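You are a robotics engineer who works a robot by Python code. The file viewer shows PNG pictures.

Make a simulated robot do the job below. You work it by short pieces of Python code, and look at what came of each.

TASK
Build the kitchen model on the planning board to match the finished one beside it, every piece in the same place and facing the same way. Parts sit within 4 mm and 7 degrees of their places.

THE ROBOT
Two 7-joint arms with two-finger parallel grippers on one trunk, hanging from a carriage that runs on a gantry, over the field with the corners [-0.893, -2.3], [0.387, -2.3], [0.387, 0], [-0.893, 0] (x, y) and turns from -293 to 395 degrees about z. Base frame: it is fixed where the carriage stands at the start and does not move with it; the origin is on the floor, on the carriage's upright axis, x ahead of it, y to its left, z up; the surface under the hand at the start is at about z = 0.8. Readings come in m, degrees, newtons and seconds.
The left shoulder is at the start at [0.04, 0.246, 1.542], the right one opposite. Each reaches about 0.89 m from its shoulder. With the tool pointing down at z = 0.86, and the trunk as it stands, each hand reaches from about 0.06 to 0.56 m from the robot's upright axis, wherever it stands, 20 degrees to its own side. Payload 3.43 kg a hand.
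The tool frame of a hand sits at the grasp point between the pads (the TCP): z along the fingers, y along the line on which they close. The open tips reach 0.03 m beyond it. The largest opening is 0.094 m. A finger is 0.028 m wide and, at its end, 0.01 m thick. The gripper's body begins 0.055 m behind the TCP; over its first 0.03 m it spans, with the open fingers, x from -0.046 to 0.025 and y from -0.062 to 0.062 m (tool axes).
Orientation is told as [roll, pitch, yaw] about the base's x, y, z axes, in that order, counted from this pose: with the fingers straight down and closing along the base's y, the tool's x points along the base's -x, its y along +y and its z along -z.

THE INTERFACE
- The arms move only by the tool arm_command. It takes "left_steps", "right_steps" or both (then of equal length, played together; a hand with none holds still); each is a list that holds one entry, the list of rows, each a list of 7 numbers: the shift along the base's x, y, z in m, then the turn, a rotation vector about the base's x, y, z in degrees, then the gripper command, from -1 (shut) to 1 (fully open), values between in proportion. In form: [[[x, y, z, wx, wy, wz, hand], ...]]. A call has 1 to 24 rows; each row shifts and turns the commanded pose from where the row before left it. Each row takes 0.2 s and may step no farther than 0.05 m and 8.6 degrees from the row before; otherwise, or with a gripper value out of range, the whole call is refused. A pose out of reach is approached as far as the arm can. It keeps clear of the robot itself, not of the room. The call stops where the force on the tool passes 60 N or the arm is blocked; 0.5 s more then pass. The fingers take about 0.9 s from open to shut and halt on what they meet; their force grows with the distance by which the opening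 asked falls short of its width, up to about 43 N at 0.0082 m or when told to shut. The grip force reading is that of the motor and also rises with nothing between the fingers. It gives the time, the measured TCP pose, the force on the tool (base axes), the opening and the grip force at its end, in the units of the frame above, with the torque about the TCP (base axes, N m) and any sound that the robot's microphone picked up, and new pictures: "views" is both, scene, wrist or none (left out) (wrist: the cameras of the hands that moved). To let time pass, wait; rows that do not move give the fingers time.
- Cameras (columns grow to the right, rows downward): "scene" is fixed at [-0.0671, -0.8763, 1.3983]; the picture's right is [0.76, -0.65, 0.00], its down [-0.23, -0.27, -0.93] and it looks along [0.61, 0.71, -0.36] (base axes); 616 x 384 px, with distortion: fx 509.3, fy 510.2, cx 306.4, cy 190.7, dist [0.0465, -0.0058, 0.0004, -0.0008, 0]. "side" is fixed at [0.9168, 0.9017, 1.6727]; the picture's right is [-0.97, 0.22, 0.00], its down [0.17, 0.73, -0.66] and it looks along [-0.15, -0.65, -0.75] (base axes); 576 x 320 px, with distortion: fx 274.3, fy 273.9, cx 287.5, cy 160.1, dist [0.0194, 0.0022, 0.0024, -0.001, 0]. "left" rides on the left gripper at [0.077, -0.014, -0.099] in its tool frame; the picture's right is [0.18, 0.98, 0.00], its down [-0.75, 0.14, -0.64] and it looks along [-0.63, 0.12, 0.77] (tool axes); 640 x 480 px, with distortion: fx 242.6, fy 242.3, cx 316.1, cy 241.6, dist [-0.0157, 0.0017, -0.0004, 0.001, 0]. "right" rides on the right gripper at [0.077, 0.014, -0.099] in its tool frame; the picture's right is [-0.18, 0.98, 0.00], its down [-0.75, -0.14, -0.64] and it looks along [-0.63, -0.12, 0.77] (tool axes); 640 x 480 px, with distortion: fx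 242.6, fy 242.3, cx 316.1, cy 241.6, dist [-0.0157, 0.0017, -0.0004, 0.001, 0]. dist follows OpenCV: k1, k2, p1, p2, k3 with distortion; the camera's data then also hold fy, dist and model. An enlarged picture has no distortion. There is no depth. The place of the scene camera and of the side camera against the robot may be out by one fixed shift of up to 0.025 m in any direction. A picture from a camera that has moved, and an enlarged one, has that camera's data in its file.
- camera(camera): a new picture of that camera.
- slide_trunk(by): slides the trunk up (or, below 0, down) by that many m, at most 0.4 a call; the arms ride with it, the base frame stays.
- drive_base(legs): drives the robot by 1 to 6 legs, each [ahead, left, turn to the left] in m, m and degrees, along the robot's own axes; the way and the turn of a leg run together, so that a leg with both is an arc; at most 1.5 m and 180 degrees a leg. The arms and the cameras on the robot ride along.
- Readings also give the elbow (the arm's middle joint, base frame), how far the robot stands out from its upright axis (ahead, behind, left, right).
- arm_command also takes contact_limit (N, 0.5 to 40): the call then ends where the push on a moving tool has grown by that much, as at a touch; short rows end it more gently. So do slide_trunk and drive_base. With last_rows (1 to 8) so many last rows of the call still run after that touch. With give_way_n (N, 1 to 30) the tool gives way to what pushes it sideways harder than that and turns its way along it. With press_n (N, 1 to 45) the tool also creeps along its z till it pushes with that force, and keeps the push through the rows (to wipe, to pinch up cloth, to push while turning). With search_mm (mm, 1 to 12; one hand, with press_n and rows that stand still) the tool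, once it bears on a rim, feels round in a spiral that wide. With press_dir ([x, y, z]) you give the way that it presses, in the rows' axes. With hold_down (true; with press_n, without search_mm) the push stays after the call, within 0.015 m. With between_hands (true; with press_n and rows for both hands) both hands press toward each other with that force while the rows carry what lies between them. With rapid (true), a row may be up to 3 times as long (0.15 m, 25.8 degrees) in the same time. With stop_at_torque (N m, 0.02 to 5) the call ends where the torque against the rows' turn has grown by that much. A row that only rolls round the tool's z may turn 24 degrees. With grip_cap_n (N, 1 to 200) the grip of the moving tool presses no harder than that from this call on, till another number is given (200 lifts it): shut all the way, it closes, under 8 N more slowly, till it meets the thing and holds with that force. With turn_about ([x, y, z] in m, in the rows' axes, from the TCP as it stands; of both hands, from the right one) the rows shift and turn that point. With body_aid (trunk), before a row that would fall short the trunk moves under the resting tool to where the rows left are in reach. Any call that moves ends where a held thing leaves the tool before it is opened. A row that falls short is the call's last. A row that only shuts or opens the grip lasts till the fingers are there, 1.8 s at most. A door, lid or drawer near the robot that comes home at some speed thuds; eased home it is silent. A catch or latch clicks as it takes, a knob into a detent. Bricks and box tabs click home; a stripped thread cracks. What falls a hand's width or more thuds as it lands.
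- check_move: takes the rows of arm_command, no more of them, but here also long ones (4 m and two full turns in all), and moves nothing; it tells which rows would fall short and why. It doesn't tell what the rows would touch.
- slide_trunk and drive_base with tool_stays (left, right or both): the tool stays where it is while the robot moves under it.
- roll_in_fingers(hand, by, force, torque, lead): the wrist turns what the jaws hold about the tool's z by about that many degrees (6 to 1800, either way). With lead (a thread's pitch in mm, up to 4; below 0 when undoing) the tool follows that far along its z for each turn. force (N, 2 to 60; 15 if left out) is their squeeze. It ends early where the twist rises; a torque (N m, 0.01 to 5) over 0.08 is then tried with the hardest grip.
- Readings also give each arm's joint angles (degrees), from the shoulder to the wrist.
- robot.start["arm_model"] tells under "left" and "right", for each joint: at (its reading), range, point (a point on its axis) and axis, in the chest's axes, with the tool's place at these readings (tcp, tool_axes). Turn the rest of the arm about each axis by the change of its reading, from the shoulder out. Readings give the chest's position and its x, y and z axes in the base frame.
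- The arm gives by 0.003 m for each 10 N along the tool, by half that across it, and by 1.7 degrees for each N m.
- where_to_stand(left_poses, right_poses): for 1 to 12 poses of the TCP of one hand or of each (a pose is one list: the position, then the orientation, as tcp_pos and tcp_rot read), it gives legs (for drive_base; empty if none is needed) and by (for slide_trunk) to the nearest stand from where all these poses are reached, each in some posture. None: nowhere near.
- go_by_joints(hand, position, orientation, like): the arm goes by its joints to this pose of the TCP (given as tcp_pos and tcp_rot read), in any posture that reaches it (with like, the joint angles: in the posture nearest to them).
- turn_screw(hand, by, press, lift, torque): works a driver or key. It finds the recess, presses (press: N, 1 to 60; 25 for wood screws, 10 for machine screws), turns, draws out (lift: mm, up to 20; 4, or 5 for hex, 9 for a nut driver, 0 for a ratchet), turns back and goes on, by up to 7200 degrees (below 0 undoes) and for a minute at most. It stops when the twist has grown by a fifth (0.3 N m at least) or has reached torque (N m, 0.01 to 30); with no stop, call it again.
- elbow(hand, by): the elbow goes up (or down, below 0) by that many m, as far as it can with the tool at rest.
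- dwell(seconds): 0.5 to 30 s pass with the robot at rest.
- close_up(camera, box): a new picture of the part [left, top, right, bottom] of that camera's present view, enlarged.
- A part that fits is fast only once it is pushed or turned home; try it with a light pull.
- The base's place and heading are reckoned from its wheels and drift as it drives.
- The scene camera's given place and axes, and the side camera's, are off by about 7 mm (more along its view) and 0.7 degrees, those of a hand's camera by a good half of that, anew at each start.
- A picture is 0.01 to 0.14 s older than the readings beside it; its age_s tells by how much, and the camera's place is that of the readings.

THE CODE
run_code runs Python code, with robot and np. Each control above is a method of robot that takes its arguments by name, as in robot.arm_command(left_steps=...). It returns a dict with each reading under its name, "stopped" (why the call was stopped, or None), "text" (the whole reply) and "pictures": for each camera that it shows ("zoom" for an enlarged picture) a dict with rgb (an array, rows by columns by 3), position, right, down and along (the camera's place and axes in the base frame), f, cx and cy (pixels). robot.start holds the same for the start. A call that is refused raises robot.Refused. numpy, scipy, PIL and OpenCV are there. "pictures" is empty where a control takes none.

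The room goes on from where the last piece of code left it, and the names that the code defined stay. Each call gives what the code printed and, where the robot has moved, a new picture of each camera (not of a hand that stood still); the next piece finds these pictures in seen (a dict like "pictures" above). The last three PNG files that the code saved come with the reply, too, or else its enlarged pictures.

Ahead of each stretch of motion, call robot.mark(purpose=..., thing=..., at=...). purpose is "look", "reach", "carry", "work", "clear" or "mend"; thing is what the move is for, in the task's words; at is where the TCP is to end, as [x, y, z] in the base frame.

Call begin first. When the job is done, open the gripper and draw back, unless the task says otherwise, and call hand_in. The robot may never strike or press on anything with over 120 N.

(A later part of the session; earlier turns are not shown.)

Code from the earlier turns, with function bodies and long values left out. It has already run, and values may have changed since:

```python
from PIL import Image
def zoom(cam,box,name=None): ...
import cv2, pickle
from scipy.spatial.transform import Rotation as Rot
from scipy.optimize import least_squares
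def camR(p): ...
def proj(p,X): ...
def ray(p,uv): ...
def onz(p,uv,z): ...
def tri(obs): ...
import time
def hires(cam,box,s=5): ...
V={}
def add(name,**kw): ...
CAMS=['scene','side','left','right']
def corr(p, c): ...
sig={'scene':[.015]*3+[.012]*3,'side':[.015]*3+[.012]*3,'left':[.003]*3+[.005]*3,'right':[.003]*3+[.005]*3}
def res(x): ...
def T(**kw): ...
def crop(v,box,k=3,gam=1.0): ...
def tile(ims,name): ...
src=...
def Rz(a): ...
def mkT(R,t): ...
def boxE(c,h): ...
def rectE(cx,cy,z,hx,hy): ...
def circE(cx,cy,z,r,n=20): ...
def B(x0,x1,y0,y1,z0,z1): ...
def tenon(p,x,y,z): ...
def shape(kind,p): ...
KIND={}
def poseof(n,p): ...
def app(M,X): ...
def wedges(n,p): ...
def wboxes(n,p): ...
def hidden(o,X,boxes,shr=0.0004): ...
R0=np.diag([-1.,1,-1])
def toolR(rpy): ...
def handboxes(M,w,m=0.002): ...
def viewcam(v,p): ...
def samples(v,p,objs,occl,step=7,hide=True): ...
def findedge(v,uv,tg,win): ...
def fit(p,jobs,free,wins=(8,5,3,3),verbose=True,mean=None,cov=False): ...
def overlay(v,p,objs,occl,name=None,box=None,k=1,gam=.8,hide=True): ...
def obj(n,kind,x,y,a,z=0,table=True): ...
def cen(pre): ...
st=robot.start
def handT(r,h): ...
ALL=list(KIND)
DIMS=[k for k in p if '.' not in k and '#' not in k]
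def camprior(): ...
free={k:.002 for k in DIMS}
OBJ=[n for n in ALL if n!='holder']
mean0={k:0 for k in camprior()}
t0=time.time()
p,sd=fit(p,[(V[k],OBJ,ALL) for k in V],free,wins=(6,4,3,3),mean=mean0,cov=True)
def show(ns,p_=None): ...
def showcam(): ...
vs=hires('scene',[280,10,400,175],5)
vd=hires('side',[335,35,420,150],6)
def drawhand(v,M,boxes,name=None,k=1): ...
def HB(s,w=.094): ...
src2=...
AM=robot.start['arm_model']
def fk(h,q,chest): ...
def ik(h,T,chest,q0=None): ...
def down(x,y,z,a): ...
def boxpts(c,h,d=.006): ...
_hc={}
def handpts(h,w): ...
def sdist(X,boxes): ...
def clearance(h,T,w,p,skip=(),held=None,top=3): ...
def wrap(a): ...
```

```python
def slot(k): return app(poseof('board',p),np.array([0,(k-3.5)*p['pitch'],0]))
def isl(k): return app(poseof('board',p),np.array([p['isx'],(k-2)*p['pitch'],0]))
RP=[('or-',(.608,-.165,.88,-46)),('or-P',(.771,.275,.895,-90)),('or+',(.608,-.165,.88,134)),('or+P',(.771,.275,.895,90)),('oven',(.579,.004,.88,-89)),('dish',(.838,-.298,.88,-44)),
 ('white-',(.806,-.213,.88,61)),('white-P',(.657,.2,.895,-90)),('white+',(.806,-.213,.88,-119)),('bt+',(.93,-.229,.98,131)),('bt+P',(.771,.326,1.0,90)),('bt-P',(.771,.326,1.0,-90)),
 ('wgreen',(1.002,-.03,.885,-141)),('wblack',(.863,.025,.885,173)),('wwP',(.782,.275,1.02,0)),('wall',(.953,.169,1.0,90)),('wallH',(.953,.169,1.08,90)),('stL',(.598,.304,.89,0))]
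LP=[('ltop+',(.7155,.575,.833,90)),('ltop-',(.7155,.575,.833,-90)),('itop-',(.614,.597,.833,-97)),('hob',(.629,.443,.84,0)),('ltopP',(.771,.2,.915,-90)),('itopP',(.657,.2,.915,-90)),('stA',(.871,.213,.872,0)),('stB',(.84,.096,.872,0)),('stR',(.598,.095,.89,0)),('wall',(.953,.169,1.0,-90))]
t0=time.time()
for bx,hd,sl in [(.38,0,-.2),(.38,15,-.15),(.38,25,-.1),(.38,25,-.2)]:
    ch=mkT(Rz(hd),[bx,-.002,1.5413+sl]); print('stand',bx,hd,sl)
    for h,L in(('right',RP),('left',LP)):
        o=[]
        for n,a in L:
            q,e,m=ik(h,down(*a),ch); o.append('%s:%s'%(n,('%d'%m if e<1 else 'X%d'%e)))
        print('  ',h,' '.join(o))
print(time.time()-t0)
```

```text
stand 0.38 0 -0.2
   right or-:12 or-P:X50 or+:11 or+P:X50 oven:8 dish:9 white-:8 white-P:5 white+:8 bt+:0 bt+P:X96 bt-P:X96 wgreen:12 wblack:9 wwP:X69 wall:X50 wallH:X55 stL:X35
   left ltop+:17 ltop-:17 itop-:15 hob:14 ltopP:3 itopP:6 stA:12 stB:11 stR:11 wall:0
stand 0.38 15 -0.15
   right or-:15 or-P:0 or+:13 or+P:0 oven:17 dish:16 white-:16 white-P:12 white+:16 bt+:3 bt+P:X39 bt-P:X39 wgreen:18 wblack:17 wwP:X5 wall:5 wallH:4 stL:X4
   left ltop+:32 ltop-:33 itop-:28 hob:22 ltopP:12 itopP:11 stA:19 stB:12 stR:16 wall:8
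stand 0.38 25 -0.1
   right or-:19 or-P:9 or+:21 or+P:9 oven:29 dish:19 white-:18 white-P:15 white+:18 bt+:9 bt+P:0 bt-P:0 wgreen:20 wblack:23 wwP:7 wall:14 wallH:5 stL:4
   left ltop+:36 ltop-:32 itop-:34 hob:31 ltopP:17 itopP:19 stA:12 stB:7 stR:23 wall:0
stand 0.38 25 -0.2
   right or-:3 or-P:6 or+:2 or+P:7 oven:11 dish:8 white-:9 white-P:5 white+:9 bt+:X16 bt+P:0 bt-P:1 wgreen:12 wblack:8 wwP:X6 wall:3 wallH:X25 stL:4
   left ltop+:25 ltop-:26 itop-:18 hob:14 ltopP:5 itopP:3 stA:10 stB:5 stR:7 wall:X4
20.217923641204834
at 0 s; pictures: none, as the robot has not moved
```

```python
RP2=RP+[('hi1',(.93,-.229,1.17,131)),('hi2',(.771,.326,1.05,90)),('wallHH',(.85,.19,1.1,90)),('wallP',(.80,.2,1.0,90))]
for bx,hd,sl in [(.38,35,0),(.38,35,-.07),(.38,45,0),(.38,45,-.07)]:
    ch=mkT(Rz(hd),[bx,-.002,1.5413+sl]); print('stand',bx,hd,sl)
    for h,L in(('right',RP2),('left',LP)):
        o=[]
        for n,a in L:
            q,e,m=ik(h,down(*a),ch); o.append('%s:%s'%(n,('%d'%m if e<1 else 'X%d'%e)))
        print('  ',h,' '.join(o))
r=robot.where_to_stand(right_poses=[[x,y,z,0,0,a] for n,(x,y,z,a) in RP if n in('or-','or+P','oven','dish','white-P','bt+','bt+P','wgreen','wblack','wwP','wallH','stL')],left_poses=[[x,y,z,0,0,a] for n,(x,y,z,a) in LP[1:6]])
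print(r['text'])
```

```text
stand 0.38 35 0
   right or-:22 or-P:13 or+:32 or+P:14 oven:44 dish:31 white-:34 white-P:29 white+:40 bt+:24 bt+P:12 bt-P:12 wgreen:31 wblack:35 wwP:14 wall:26 wallH:16 stL:7 hi1:X14 hi2:9 wallHH:8 wallP:19
   left ltop+:X54 ltop-:X54 itop-:X18 hob:35 ltopP:13 itopP:28 stA:X53 stB:X48 stR:29 wall:X61
stand 0.38 35 -0.07
   right or-:13 or-P:20 or+:24 or+P:18 oven:24 dish:19 white-:18 white-P:17 white+:25 bt+:13 bt+P:8 bt-P:6 wgreen:20 wblack:28 wwP:12 wall:17 wallH:5 stL:11 hi1:X44 hi2:9 wallHH:X3 wallP:12
   left ltop+:X16 ltop-:X16 itop-:29 hob:35 ltopP:14 itopP:23 stA:X20 stB:X21 stR:28 wall:X45
stand 0.38 45 0
   right or-:14 or-P:28 or+:30 or+P:26 oven:44 dish:27 white-:33 white-P:29 white+:34 bt+:21 bt+P:19 bt-P:17 wgreen:33 wblack:34 wwP:18 wall:28 wallH:12 stL:16 hi1:X14 hi2:15 wallHH:6 wallP:22
   left ltop+:X81 ltop-:X81 itop-:X43 hob:22 ltopP:0 itopP:22 stA:X82 stB:X75 stR:23 wall:X96
stand 0.38 45 -0.07
   right or-:3 or-P:17 or+:18 or+P:24 oven:31 dish:15 white-:17 white-P:21 white+:21 bt+:12 bt+P:15 bt-P:15 wgreen:21 wblack:25 wwP:9 wall:14 wallH:2 stL:16 hi1:X44 hi2:8 wallHH:X10 wallP:10
   left ltop+:X43 ltop-:X43 itop-:X4 hob:30 ltopP:6 itopP:19 stA:X53 stB:X51 stR:24 wall:X82
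legs: None
by: None
at 0 s; pictures: scene, side
```

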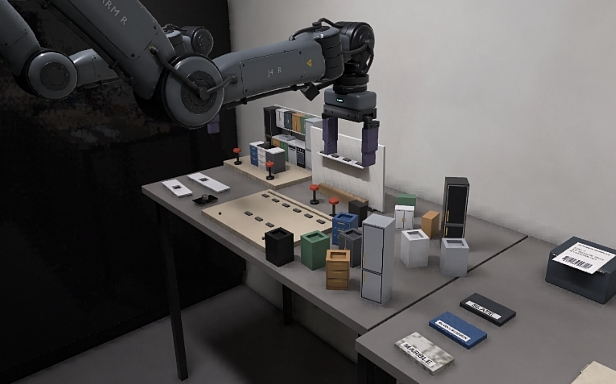

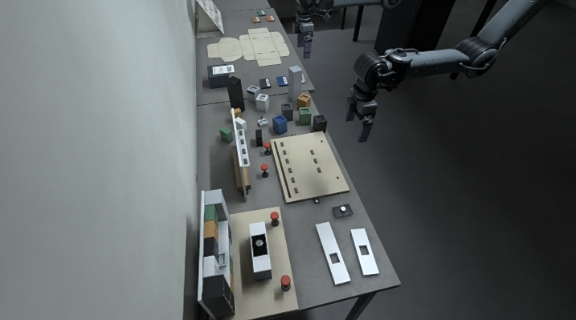

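```python
def wts(R=None,L=None):
    kw={}
    if R: kw['right_poses']=[[x,y,z,0,0,a] for n,(x,y,z,a) in RP2 if n in R]
    if L: kw['left_poses']=[[x,y,z,0,0,a] for n,(x,y,z,a) in LP if n in L]
    r=robot.where_to_stand(**kw); print(R,L,r['text'].replace('\n',' '))
wts(R=('or-','or-P','or+P','oven','dish','white-','white-P','stL'))
wts(R=('bt+','bt+P','wgreen','wblack','wwP','wallH','wallHH'))
wts(L=('ltop-','itop-','hob','ltopP','itopP'))
for bx,hd,sl in [(.385,30,0),(.385,30,-.05),(.385,30,-.14)]:
    ch=mkT(Rz(hd),[bx,-.002,1.5413+sl]); print('stand',bx,hd,sl)
    for h,L in(('right',RP2),('left',LP)):
        o=[]
        for n,a in L:
            q,e,m=ik(h,down(*a),ch); o.append('%s:%s'%(n,('%d'%m if e<1 else 'X%d'%e)))
        print('  ',h,' '.join(o))
```

```text
('or-', 'or-P', 'or+P', 'oven', 'dish', 'white-', 'white-P', 'stL') None legs: [[0.375, -0.225, 0.0], [0.0, 0.0, 90.0]] by: -0.2
('bt+', 'bt+P', 'wgreen', 'wblack', 'wwP', 'wallH', 'wallHH') None legs: [[0.375, -0.225, 0.0], [0.0, 0.0, 90.0]] by: -0.2
None ('ltop-', 'itop-', 'hob', 'ltopP', 'itopP') legs: [[0.375, -0.225, 0.0]] by: -0.5
stand 0.385 30 0
   right or-:25 or-P:3 or+:36 or+P:7 oven:41 dish:33 white-:33 white-P:24 white+:37 bt+:25 bt+P:6 bt-P:5 wgreen:21 wblack:35 wwP:12 wall:22 wallH:17 stL:2 hi1:X13 hi2:6 wallHH:9 wallP:17
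   left ltop+:X39 ltop-:X39 itop-:X5 hob:39 ltopP:19 itopP:31 stA:X37 stB:X31 stR:32 wall:X39
stand 0.385 30 -0.05
   right or-:20 or-P:12 or+:29 or+P:13 oven:27 dish:25 white-:27 white-P:19 white+:26 bt+:16 bt+P:6 bt-P:7 wgreen:27 wblack:32 wwP:10 wall:21 wallH:10 stL:7 hi1:X35 hi2:4 wallHH:2 wallP:16
   left ltop+:X10 ltop-:X10 itop-:30 hob:38 ltopP:19 itopP:25 stA:X11 stB:X9 stR:31 wall:X26
stand 0.385 30 -0.14
   right or-:12 or-P:8 or+:13 or+P:10 oven:22 dish:17 white-:19 white-P:14 white+:18 bt+:2 bt+P:5 bt-P:4 wgreen:22 wblack:17 wwP:3 wall:8 wallH:X6 stL:7 hi1:X73 hi2:3 wallHH:X31 wallP:2
   left ltop+:34 ltop-:36 itop-:31 hob:24 ltopP:15 itopP:12 stA:9 stB:3 stR:17 wall:X16
at 0 s; pictures: scene, side
```

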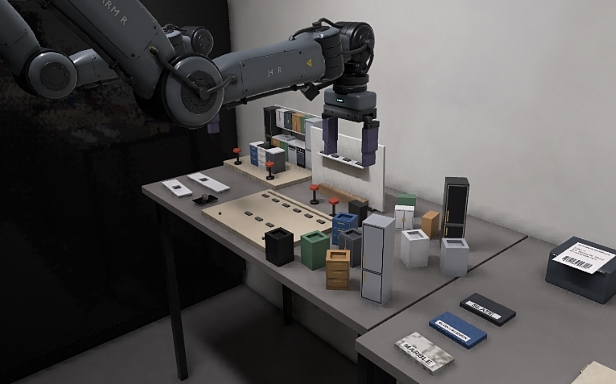

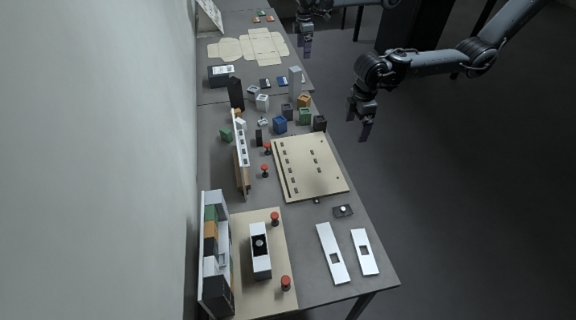

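```python
pickle.dump(p,open('p0.pkl','wb'))
robot.mark(purpose='reach',thing='green base cabinet',at=[0.63,-0.065,0.88])
r=robot.drive_base(legs=[[0.370,-0.118,34.0]])
print(r['text']); last=r
```

```text
t: 4.5
left_tcp_pos: [0.6084, 0.3546, 1.0971]
left_tcp_rot: [-0.1, 0.0, 6.7]
left_ft_force: [0.1, 0.7, -0.3]
left_ft_torque: [-0.01, -0.01, 0.01]
left_grip_width: 0.0941
left_grip_force: 0.0
left_joint angles: [25.6, 3.2, 4.7, 74.8, 4.7, -100.7, -10.3]
left_elbow: [0.2584, 0.272, 1.2479]
right_tcp_pos: [0.7098, -0.1378, 1.1219]
right_tcp_rot: [0.1, -0.1, 6.8]
right_ft_force: [-0.8, 0.5, -0.6]
right_ft_torque: [0.0, -0.01, 0.01]
right_grip_width: 0.0942
right_grip_force: 0.0
right_joint angles: [34.0, -3.0, -5.0, 66.0, 1.8, -100.1, 4.1]
right_elbow: [0.3552, -0.2127, 1.2792]
trunk travel left (down, up): [-0.695, 0.086]
robot x, y, heading: [0.075, -0.0197, 6.9]
stands out: [0.66, 0.094, 0.371, 0.306]
chest position: [0.0769, -0.0202, 1.5426]
chest axes: [[0.993, 0.1182, 0.0], [-0.1182, 0.993, 0.0], [0.0, 0.0, 1.0]]
stops so far: 1
stopped in leg 1: the robot was blocked (the scanner: something stands in the base's way); the commanded pose is now the measured one
at 5 s; pictures: scene, right, left, side
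```

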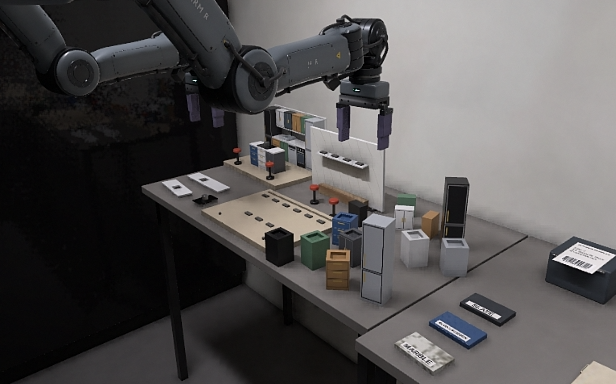

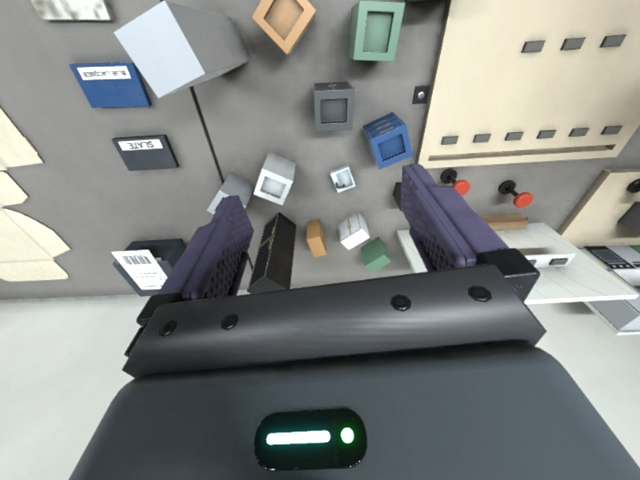

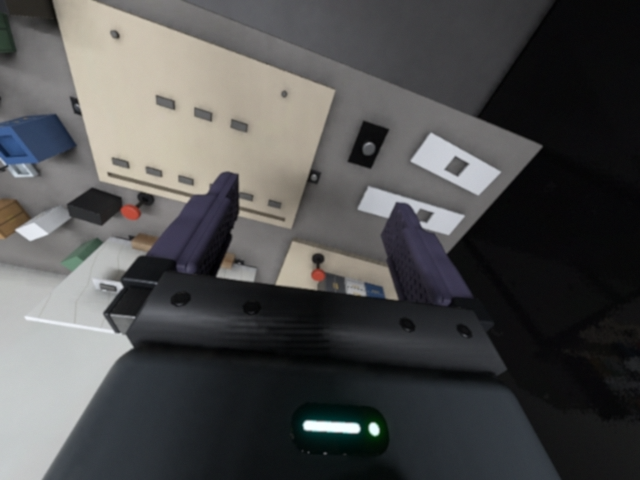

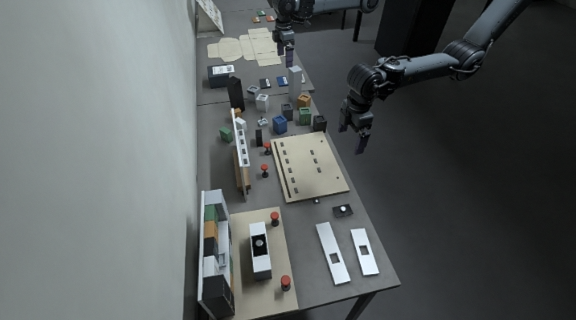

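```python
a=hires('side',[288,0,576,320],3); b=hires('scene',[0,0,616,384],2)
def gam(v,g): return ((v['rgb']/255.)**g*255).astype(np.uint8)
Image.fromarray(gam(a,.5)).save('a.png'); Image.fromarray(gam(b,.5)).save('b.png')
def w1(h,*poses):
    r=robot.where_to_stand(**{h+'_poses':[[x,y,z,0,0,a] for x,y,z,a in poses]}); print(h,poses,r['text'].replace('\n',' '))
w1('left',(.7155,.575,.833,-90))
w1('left',(.95,.17,1.0,0))
w1('left',(.8,.6,.9,0))
w1('left',(.9,.6,.9,0))
w1('right',(.771,.326,.9,90))
w1('right',(.771,.275,.9,90))
w1('right',(1.0,-.03,.885,0))
w1('right',(.85,-.2,.885,0))
```

```text
left ((0.7155, 0.575, 0.833, -90),) legs: [[0.2839, -0.2142, 0.0], [0.0, 0.0, -15.0]] by: -0.5
left ((0.95, 0.17, 1.0, 0),) legs: [[0.2839, -0.2142, 0.0], [0.0, 0.0, -15.0]] by: -0.1
left ((0.8, 0.6, 0.9, 0),) legs: [[0.2839, -0.2142, 0.0], [0.0, 0.0, -15.0]] by: -0.4
left ((0.9, 0.6, 0.9, 0),) legs: None by: None
right ((0.771, 0.326, 0.9, 90),) legs: [[-0.0241, 0.023, 0.0], [0.0, 0.0, 90.0]] by: -0.3
right ((0.771, 0.275, 0.9, 90),) legs: [[-0.0241, 0.023, 0.0], [0.0, 0.0, 90.0]] by: -0.3
right ((1.0, -0.03, 0.885, 0),) legs: [[0.225, -0.225, 0.0], [0.0, 0.0, 60.0]] by: -0.2
right ((0.85, -0.2, 0.885, 0),) legs: [[0.2839, -0.2142, 0.0]] by: -0.2
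at 5 s; pictures: scene, side, a.png, b.png
```

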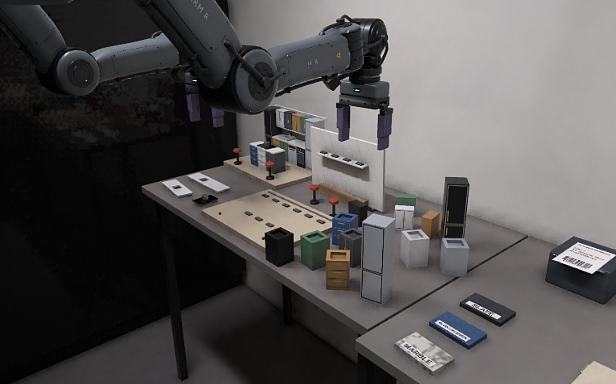

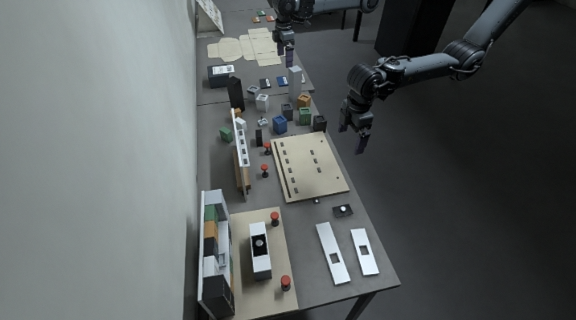

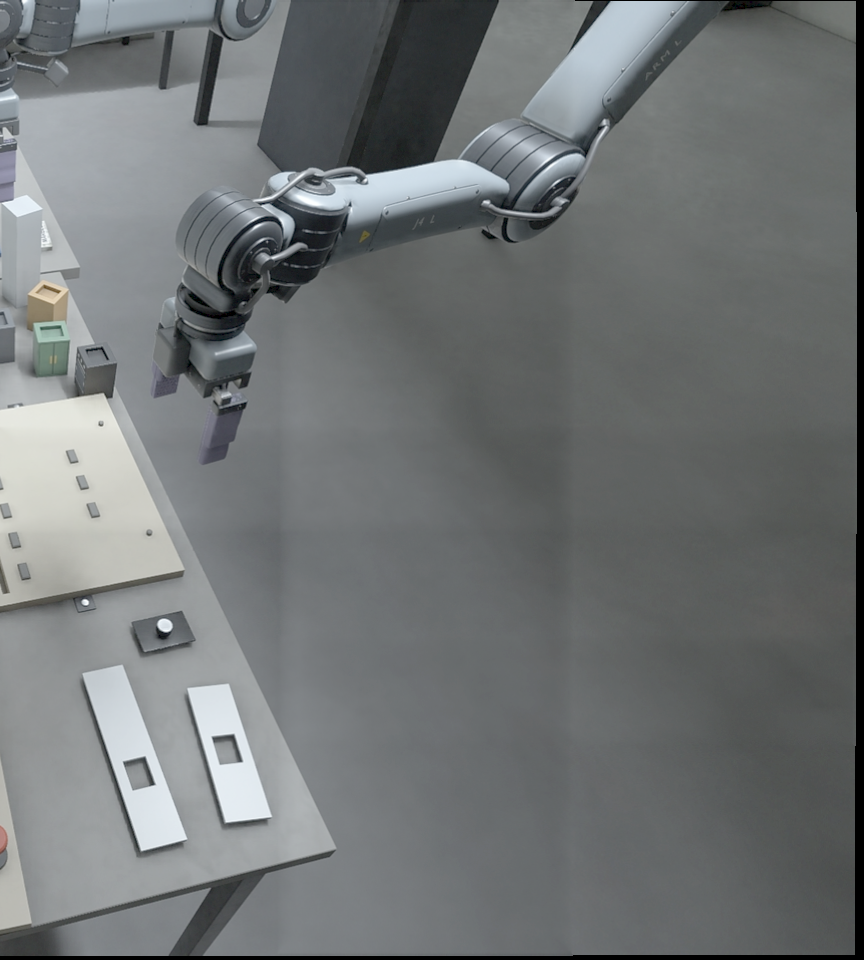

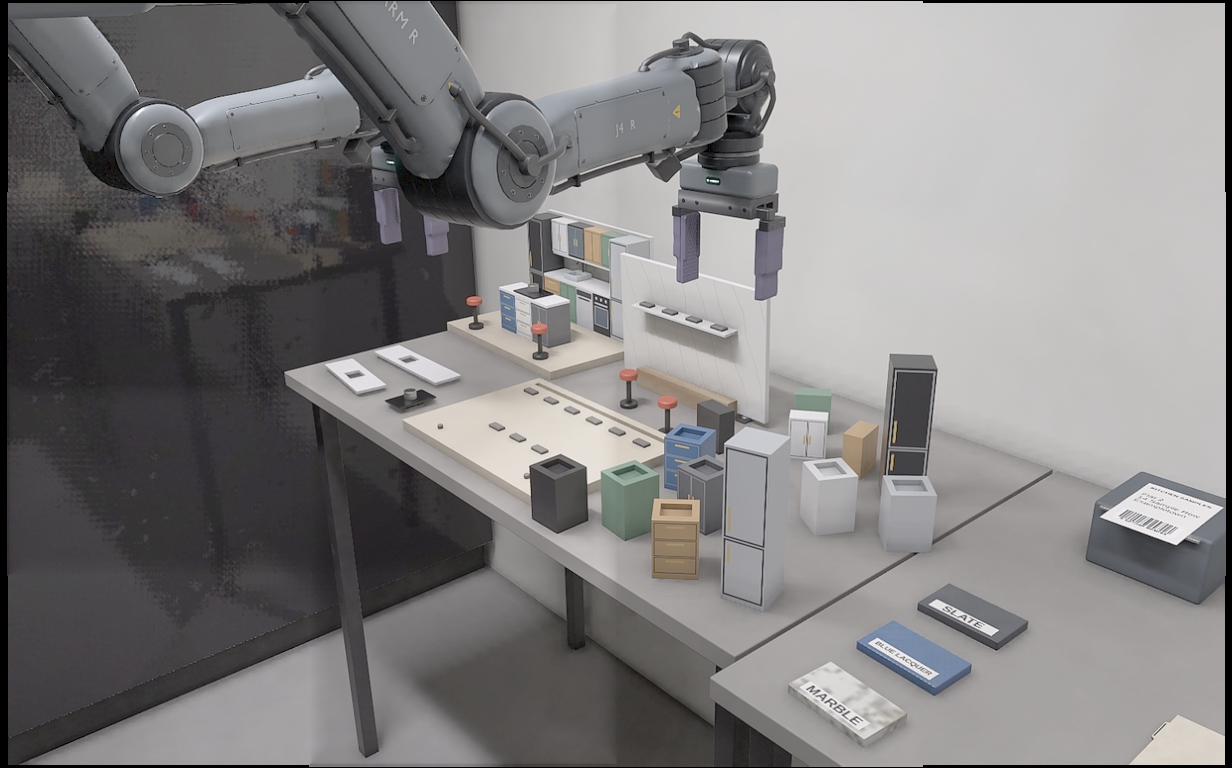

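```python
cur=np.array(last['robot x, y, heading'],float)
def probe(x,y,hd,d=.62):
    ch=mkT(Rz(hd),[x,y,0]); kw={}
    for h,s in(('left',1),('right',-1)):
        L=[]
        for az in(0,60,115):
            X=app(ch,np.array([.04+d*np.cos(np.radians(az)),s*(.246+d*np.sin(np.radians(az))),1.2]))
            L.append([*map(float,X),0,0,float(wrap(hd+s*az))])
        kw[h+'_poses']=L
    r=robot.where_to_stand(**kw); legs=r.get('legs')
    if legs is None: return None
    e=cur.copy()
    for a,b,c in legs: e[:2]+=(Rz(e[2])@[a,b,0])[:2]; e[2]+=c
    return e.round(3).tolist(),r.get('by')
t0=time.time()
for x,y,hd in [(.38,-.3,6.9),(.38,-.1,6.9),(.38,0,6.9),(.22,0,6.9),(.22,-.1,6.9),(0,0,6.9),(.38,-.1,66.9),(.22,-.05,66.9),(.22,-.05,-23.1)]:
    print((x,y,hd),probe(x,y,hd),round(time.time()-t0))
```

```text
(0.38, -0.3, 6.9) ([0.383, -0.303, 6.9], -0.1) 0
(0.38, -0.1, 6.9) None 1
(0.38, 0, 6.9) None 1
(0.22, 0, 6.9) None 1
(0.22, -0.1, 6.9) None 2
(0, 0, 6.9) ([0.048, 0.0, 6.9], -0.1) 2
(0.38, -0.1, 66.9) None 2
(0.22, -0.05, 66.9) None 3
(0.22, -0.05, -23.1) None 3
at 5 s; pictures: scene, side
```

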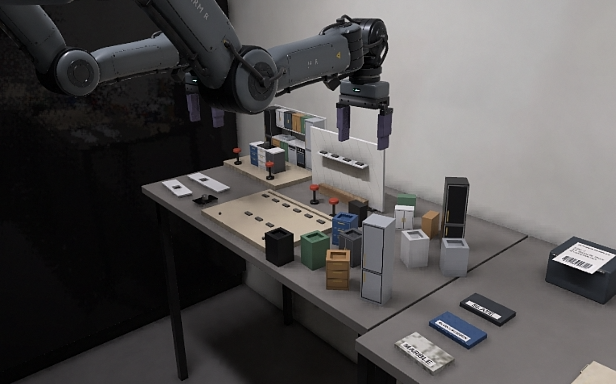

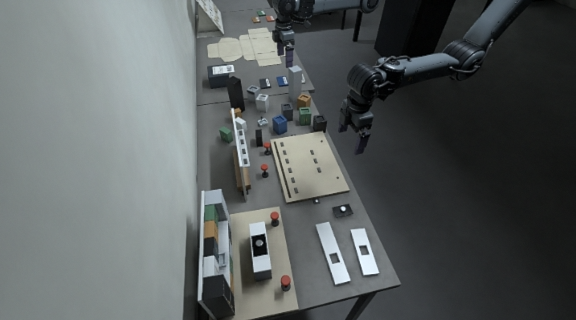

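```python
for y in (0,-.05,-.1,-.15,-.2,-.25):
    for x in (.08,.15,.22,.3,.38):
        print((x,y),probe(x,y,6.9,.64),end=' | ')
    print()
```

```text
(0.08, 0) ([0.075, -0.02, 6.9], -0.1) | (0.15, 0) None | (0.22, 0) None | (0.3, 0) None | (0.38, 0) None | 
(0.08, -0.05) None | (0.15, -0.05) None | (0.22, -0.05) None | (0.3, -0.05) None | (0.38, -0.05) None | 
(0.08, -0.1) None | (0.15, -0.1) None | (0.22, -0.1) None | (0.3, -0.1) None | (0.38, -0.1) None | 
(0.08, -0.15) None | (0.15, -0.15) None | (0.22, -0.15) None | (0.3, -0.15) None | (0.38, -0.15) None | 
(0.08, -0.2) None | (0.15, -0.2) None | (0.22, -0.2) None | (0.3, -0.2) None | (0.38, -0.2) ([0.383, -0.198, 6.9], -0.1) | 
(0.08, -0.25) None | (0.15, -0.25) None | (0.22, -0.25) None | (0.3, -0.25) None | (0.38, -0.25) ([0.383, -0.228, 6.9], -0.1) |
at 5 s; pictures: scene, side
```

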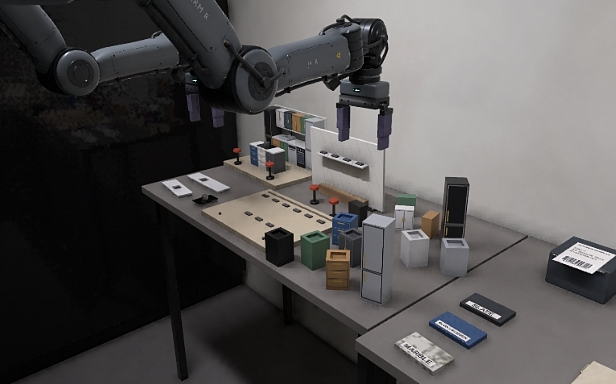

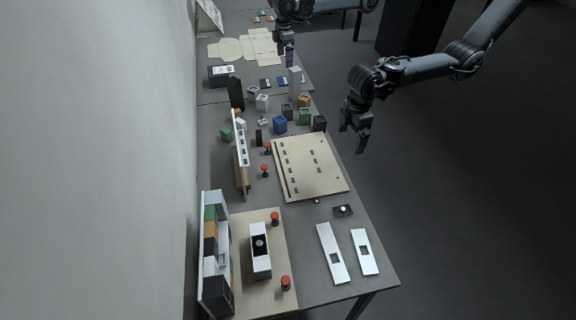

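```python
for j in range(1,-5,-1):
    for i in range(-1,5):
        x,y=cur[:2]+(Rz(cur[2])@[i*.075,j*.075,0])[:2]
        o=probe(x,y,6.9,.63)
        print('(%.2f,%.2f):%s'%(x,y,'--' if o is None else ('ok' if np.hypot(o[0][0]-x,o[0][1]-y)<.005 else o[0][:2])),end=' | ')
    print()
```

```text
(-0.01,0.05):-- | (0.07,0.05):-- | (0.14,0.06):-- | (0.21,0.07):-- | (0.29,0.08):-- | (0.36,0.09):-- | 
(0.00,-0.03):ok | (0.07,-0.02):ok | (0.15,-0.01):-- | (0.22,-0.00):-- | (0.30,0.01):-- | (0.37,0.02):-- | 
(0.01,-0.10):ok | (0.08,-0.09):-- | (0.16,-0.09):-- | (0.23,-0.08):-- | (0.31,-0.07):-- | (0.38,-0.06):-- | 
(0.02,-0.18):ok | (0.09,-0.17):-- | (0.17,-0.16):-- | (0.24,-0.15):-- | (0.32,-0.14):-- | (0.39,-0.13):-- | 
(0.03,-0.25):ok | (0.10,-0.24):-- | (0.18,-0.23):-- | (0.25,-0.23):-- | (0.33,-0.22):[0.383, -0.198] | (0.40,-0.21):[0.383, -0.198] | 
(0.04,-0.33):ok | (0.11,-0.32):ok | (0.19,-0.31):ok | (0.26,-0.30):ok | (0.33,-0.29):[0.383, -0.276] | (0.41,-0.28):[0.383, -0.273] |
at 5 s; pictures: scene, side
```

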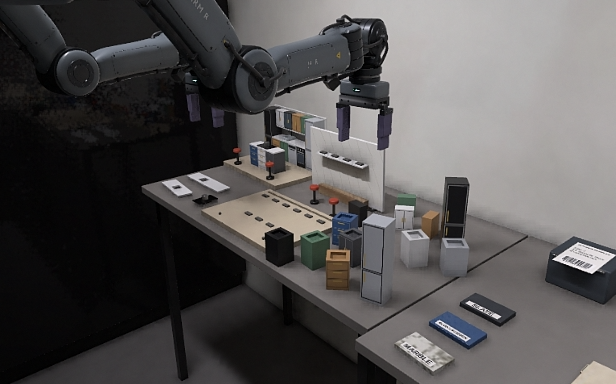

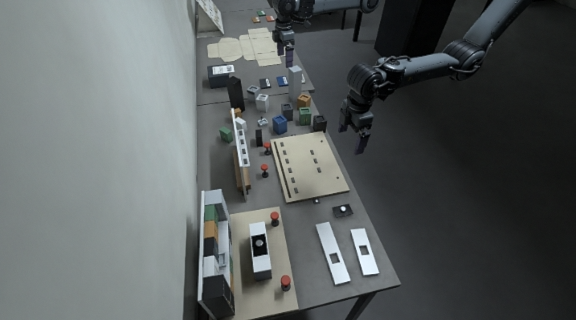

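```python
for hd in (-23.1,36.9,66.9,96.9):
  print('heading',hd)
  for j in range(0,-5,-1):
    for i in range(-1,5):
        x,y=cur[:2]+(Rz(cur[2])@[i*.075,j*.075,0])[:2]
        o=probe(x,y,hd,.63)
        print('(%.2f,%.2f):%s'%(x,y,'--' if o is None else ('ok' if np.hypot(o[0][0]-x,o[0][1]-y)<.005 and abs(o[0][2]-hd)<1 else o[0])),end=' | ')
    print()
```

```text
heading -23.1
(0.00,-0.03):ok | (0.07,-0.02):[0.048, 0.0, -23.1] | (0.15,-0.01):-- | (0.22,-0.00):-- | (0.30,0.01):-- | (0.37,0.02):-- | 
(0.01,-0.10):ok | (0.08,-0.09):-- | (0.16,-0.09):-- | (0.23,-0.08):-- | (0.31,-0.07):-- | (0.38,-0.06):-- | 
(0.02,-0.18):ok | (0.09,-0.17):-- | (0.17,-0.16):-- | (0.24,-0.15):-- | (0.32,-0.14):-- | (0.39,-0.13):-- | 
(0.03,-0.25):ok | (0.10,-0.24):-- | (0.18,-0.23):-- | (0.25,-0.23):-- | (0.33,-0.22):ok | (0.40,-0.21):[0.383, -0.228, -23.1] | 
(0.04,-0.33):ok | (0.11,-0.32):ok | (0.19,-0.31):-- | (0.26,-0.30):-- | (0.33,-0.29):[0.383, -0.303, -23.1] | (0.41,-0.28):[0.383, -0.303, -23.1] | 
heading 36.9
(0.00,-0.03):[0.031, 0.0, 36.9] | (0.07,-0.02):-- | (0.15,-0.01):-- | (0.22,-0.00):-- | (0.30,0.01):-- | (0.37,0.02):-- | 
(0.01,-0.10):ok | (0.08,-0.09):-- | (0.16,-0.09):-- | (0.23,-0.08):-- | (0.31,-0.07):-- | (0.38,-0.06):-- | 
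(0.02,-0.18):ok | (0.09,-0.17):-- | (0.17,-0.16):-- | (0.24,-0.15):-- | (0.32,-0.14):-- | (0.39,-0.13):-- | 
(0.03,-0.25):ok | (0.10,-0.24):-- | (0.18,-0.23):-- | (0.25,-0.23):-- | (0.33,-0.22):-- | (0.40,-0.21):[0.383, -0.228, 36.9] | 
(0.04,-0.33):ok | (0.11,-0.32):ok | (0.19,-0.31):-- | (0.26,-0.30):ok | (0.33,-0.29):[0.383, -0.246, 36.9] | (0.41,-0.28):[0.383, -0.273, 36.9] | 
heading 66.9
(0.00,-0.03):[0.004, 0.0, 66.9] | (0.07,-0.02):-- | (0.15,-0.01):-- | (0.22,-0.00):-- | (0.30,0.01):-- | (0.37,0.02):-- | 
(0.01,-0.10):ok | (0.08,-0.09):-- | (0.16,-0.09):-- | (0.23,-0.08):-- | (0.31,-0.07):-- | (0.38,-0.06):-- | 
(0.02,-0.18):ok | (0.09,-0.17):-- | (0.17,-0.16):-- | (0.24,-0.15):-- | (0.32,-0.14):-- | (0.39,-0.13):-- | 
(0.03,-0.25):ok | (0.10,-0.24):-- | (0.18,-0.23):-- | (0.25,-0.23):-- | (0.33,-0.22):ok | (0.40,-0.21):[0.383, -0.228, 66.9] | 
(0.04,-0.33):ok | (0.11,-0.32):ok | (0.19,-0.31):-- | (0.26,-0.30):-- | (0.33,-0.29):ok | (0.41,-0.28):[0.383, -0.276, 66.9] | 
heading 96.9
(0.00,-0.03):[-0.014, 0.0, 96.9] | (0.07,-0.02):[0.048, 0.0, 96.9] | (0.15,-0.01):-- | (0.22,-0.00):-- | (0.30,0.01):-- | (0.37,0.02):-- | 
(0.01,-0.10):ok | (0.08,-0.09):-- | (0.16,-0.09):-- | (0.23,-0.08):-- | (0.31,-0.07):-- | (0.38,-0.06):-- | 
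(0.02,-0.18):ok | (0.09,-0.17):-- | (0.17,-0.16):-- | (0.24,-0.15):-- | (0.32,-0.14):-- | (0.39,-0.13):-- | 
(0.03,-0.25):ok | (0.10,-0.24):-- | (0.18,-0.23):-- | (0.25,-0.23):-- | (0.33,-0.22):ok | (0.40,-0.21):[0.383, -0.198, 96.9] | 
(0.04,-0.33):ok | (0.11,-0.32):ok | (0.19,-0.31):ok | (0.26,-0.30):ok | (0.33,-0.29):[0.325, -0.216, 96.9] | (0.41,-0.28):[0.383, -0.246, 96.9] |
at 5 s; pictures: scene, side
```

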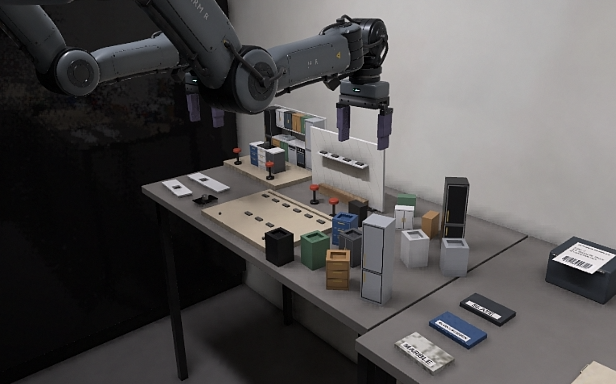

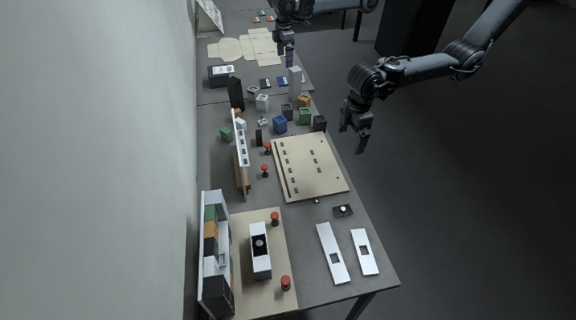

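```python
print('table back edge',[onz(viewcam(V['d0'],p),uv,.801) for uv in((100,300),(101,700),(106,1100))])
LP2=RP2+LP+[('green',(.63,-.065,.88,-6)),('greenP',(.771,.225,.895,90)),('oven-',(.579,.004,.88,91)),('ovenP',(.771,.123,.895,-90)),('fr-',(.63,-.256,.98,-73)),('fr+',(.63,-.256,.98,107)),('frH',(.65,-.2,1.07,-73)),('bt-',(.93,-.229,.98,-49)),('wor',(.946,-.153,.885,-77))]
for bx,by,hd,sl in [(.383,-.2,-8,-.05),(.383,-.2,-8,-.2),(.383,-.215,-20,-.05),(.383,-.215,-20,-.25)]:
    ch=mkT(Rz(hd),[bx,by,1.5413+sl]); print('stand',bx,by,hd,sl)
    o=[]
    for n,a in LP2:
        q,e,m=ik('left',down(*a),ch); o.append('%s:%s'%(n,('%d'%m if e<1 else 'X%d'%e)))
    print('  ',' '.join(o))
```

```text
table back edge [array([ 1.135 , -0.3243,  0.801 ]), array([1.1391, 0.1307, 0.801 ]), array([1.1396, 0.4291, 0.801 ])]
stand 0.383 -0.2 -8 -0.05
   or-:37 or-P:32 or+:28 or+P:31 oven:32 dish:15 white-:21 white-P:19 white+:26 bt+:17 bt+P:14 bt-P:14 wgreen:24 wblack:24 wwP:10 wall:19 wallH:20 stL:18 hi1:X8 hi2:7 wallHH:15 wallP:13 ltop+:X44 ltop-:X44 itop-:X35 hob:41 ltopP:23 itopP:12 stA:37 stB:34 stR:27 wall:19 green:39 greenP:27 oven-:32 ovenP:26 fr-:17 fr+:14 frH:2 bt-:17 wor:23
stand 0.383 -0.2 -8 -0.2
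   or-:11 or-P:7 or+:9 or+P:12 oven:5 dish:13 white-:19 white-P:7 white+:10 bt+:0 bt+P:0 bt-P:X24 wgreen:17 wblack:5 wwP:X34 wall:15 wallH:11 stL:6 hi1:X77 hi2:X21 wallHH:21 wallP:26 ltop+:32 ltop-:26 itop-:29 hob:16 ltopP:3 itopP:4 stA:12 stB:10 stR:5 wall:X8 green:11 greenP:19 oven-:5 ovenP:6 fr-:X19 fr+:X19 frH:X57 bt-:2 wor:14
stand 0.383 -0.215 -20 -0.05
   or-:38 or-P:29 or+:36 or+P:28 oven:22 dish:26 white-:24 white-P:13 white+:31 bt+:19 bt+P:14 bt-P:13 wgreen:36 wblack:19 wwP:10 wall:17 wallH:18 stL:16 hi1:X24 hi2:6 wallHH:8 wallP:12 ltop+:X54 ltop-:X54 itop-:X50 hob:42 ltopP:19 itopP:7 stA:36 stB:32 stR:17 wall:16 green:33 greenP:24 oven-:27 ovenP:21 fr-:18 fr+:15 frH:4 bt-:20 wor:31
stand 0.383 -0.215 -20 -0.25
   or-:3 or-P:X3 or+:3 or+P:2 oven:X34 dish:3 white-:20 white-P:0 white+:0 bt+:X29 bt+P:X56 bt-P:X46 wgreen:5 wblack:0 wwP:X56 wall:24 wallH:20 stL:X1 hi1:X108 hi2:X67 wallHH:X79 wallP:X40 ltop+:32 ltop-:27 itop-:27 hob:9 ltopP:X12 itopP:X7 stA:3 stB:1 stR:X18 wall:X39 green:X5 greenP:2 oven-:X34 ovenP:X2 fr-:X38 fr+:X38 frH:X108 bt-:X29 wor:3
at 5 s; pictures: none, as the robot has not moved
```

```python
wp=[cur[:2],(0.005,-0.10),(0.04,-0.345),(0.335,-0.33),(0.381,-0.205)]; turns=[0,0,0,-14]
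legs=[];hd=cur[2]
for a,b,t in zip(wp[:-1],wp[1:],turns):
    d=Rz(-(hd+t/2))@np.r_[np.array(b)-np.array(a),0]/np.sinc(np.radians(t/2)/np.pi); legs.append([round(float(d[0]),4),round(float(d[1]),4),t]); hd+=t
print(legs)
robot.mark(purpose='mend',thing='way to the planning board, round the blocked patch',at=[0.99,0.03,1.097])
r=robot.drive_base(legs=legs); print(r['text']); last=r
```

```text
[[-0.0791, -0.0713, 0], [0.0053, -0.2474, 0], [0.2947, -0.0205, 0], [0.0459, 0.1254, -14]]
t: 9.8
left_tcp_pos: [0.978, 0.035, 1.0961]
left_tcp_rot: [0.0, 0.0, -6.7]
left_ft_force: [0.6, 0.2, 0.4]
left_ft_torque: [0.02, -0.01, 0.04]
left_grip_width: 0.0941
left_grip_force: 0.0
left_joint angles: [25.6, 3.2, 4.7, 74.8, 4.7, -100.7, -10.3]
left_elbow: [0.6158, 0.0386, 1.2547]
right_tcp_pos: [0.959, -0.4666, 1.1226]
right_tcp_rot: [0.1, 0.0, -6.8]
right_ft_force: [-0.2, 0.2, 0.7]
right_ft_torque: [-0.01, 0.0, -0.02]
right_grip_width: 0.0942
right_grip_force: 0.1
right_joint angles: [34.0, -3.0, -5.0, 66.0, 1.8, -100.1, 4.1]
right_elbow: [0.5978, -0.4573, 1.2773]
trunk travel left (down, up): [-0.695, 0.086]
robot x, y, heading: [0.373, -0.204, -7.0]
stands out: [0.66, 0.094, 0.371, 0.306]
chest position: [0.3711, -0.2042, 1.5417]
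chest axes: [[0.993, -0.1183, 0.0001], [0.1183, 0.993, 0.0], [0.0, 0.0, 1.0]]
stops so far: 1
at 10 s; pictures: scene, right, left, side
```

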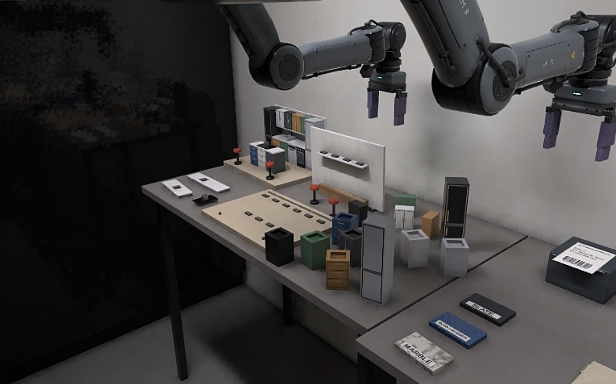

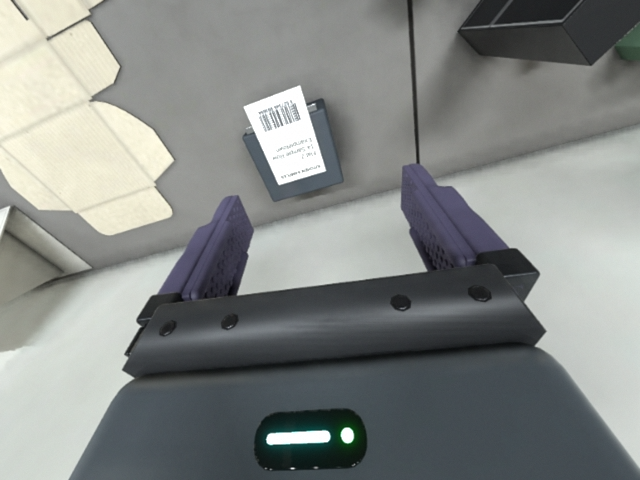

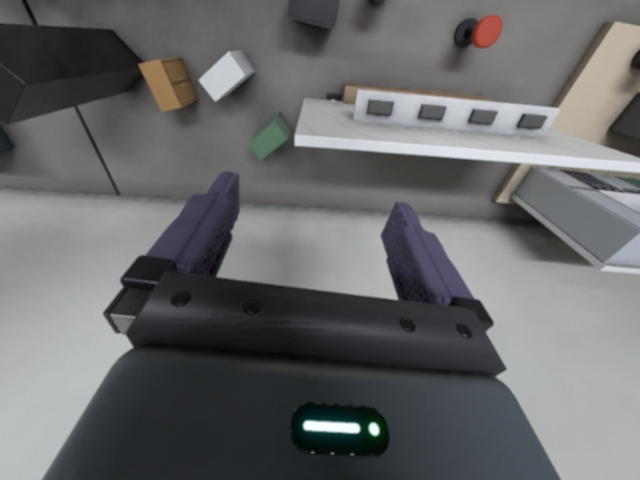

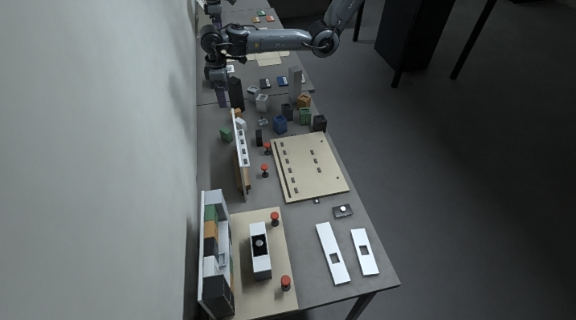

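```python
src3=r'''
BASEPT=np.array([.7,.05,0])
def DT(p):
    R=Rz(np.degrees(p['D#2'])); return mkT(R,BASEPT-R@BASEPT+[p['D#0'],p['D#1'],p['D#3']])
def viewcam(v,p):
    c=np.array([p[v['cam']+'#%d'%i] for i in range(6)])
    if v.get('id') and v['id']+'#0' in p: c=c+np.array([p[v['id']+'#%d'%i] for i in range(6)])
    q=corr(v,c)
    if v.get('drift'):
        M=DT(p); q['position']=app(M,q['position'])
        for k in('right','down','along'): q[k]=M[:3,:3]@q[k]
    return q
def handW(r,h='left'): return DT(p)@handT(r,h)
def grab(name,cam,box=None,s=3,r=None):
    r=r or last
    v=hires(cam,box or [0,0,640,330],s); v['id']=name
    v['hands']=handboxes(handW(r,'left'),r['left_grip_width'])+handboxes(handW(r,'right'),r['right_grip_width'])
    if cam in('left','right'):
        v['drift']=True; v['T']=handT(r,cam); v['w']=r[cam+'_grip_width']
        for i in range(6): p[name+'#%d'%i]=0.
    V[name]=v; return v
def vfree(name,a=.0005,b=.0015): return {name+'#%d'%i:(a if i<3 else b) for i in range(6)}
'''
open('lib3.py','w').write(src3); exec(src3)
src=src.replace("not in(o[0]['cam'],o[0].get('id'))","not in(o[0]['cam'],o[0].get('id'),'D' if o[0].get('drift') else None)")
open('lib1.py','w').write(src); _K=KIND; exec(src); KIND=_K; exec(src3)
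for i in range(4): p['D#%d'%i]=0.
v=grab('l1','left',[0,0,640,290],3)
overlay(v,p,OBJ,ALL,'a.png')
```

```text
at 10 s; pictures: a.png
```

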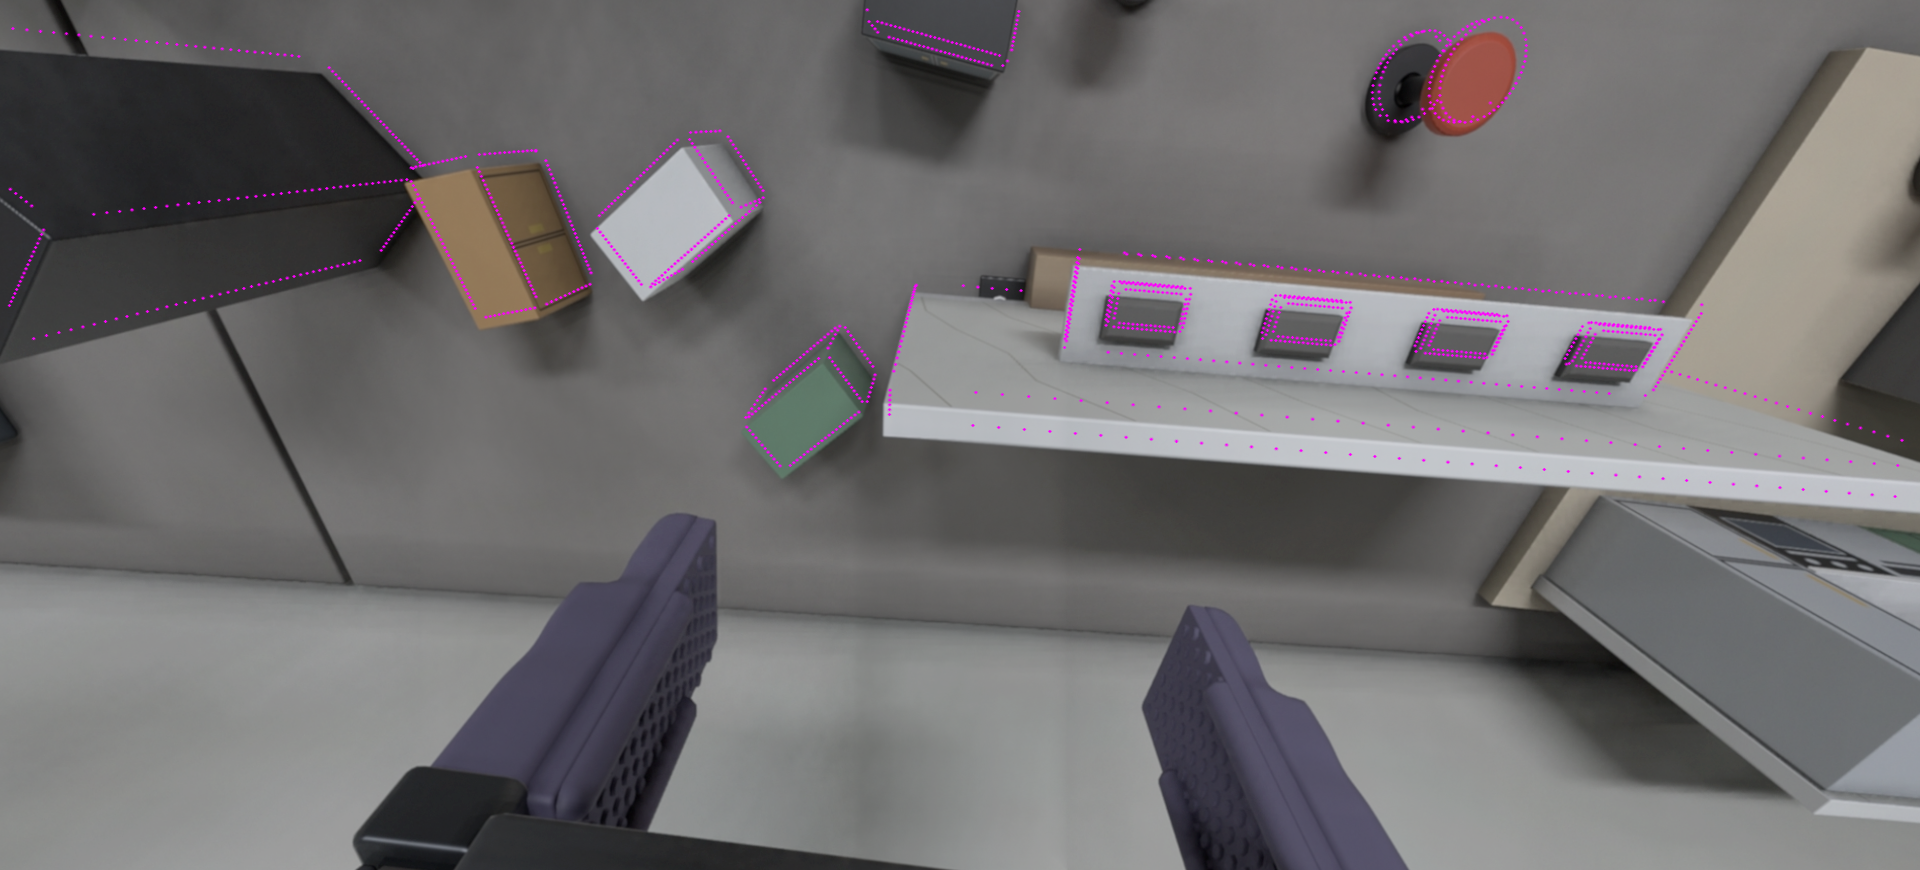

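```python
p['D#0']=-.0045; p['D#1']=.001
Dfree={'D#0':.01,'D#1':.01,'D#2':.02,'D#3':.001}
p=fit(p,[(V['l1'],['wwhite','worange','wgreen','btall','stA','wblack','wall'],ALL)],{**Dfree,**vfree('l1')},wins=(14,10,6,4,3))
print([round(p['D#%d'%i],4) for i in range(4)],[round(p['l1#%d'%i],4) for i in range(6)])
overlay(V['l1'],p,OBJ,ALL,'a.png',box=(0,0,1920,560))
```

```text
fit n=1187 med|r|=0.49 px
[-0.0041, 0.0019, -0.0018, -0.0005] [0.0, -0.0001, 0.0001, -0.0001, 0.0002, 0.0002]
at 10 s; pictures: a.png
```

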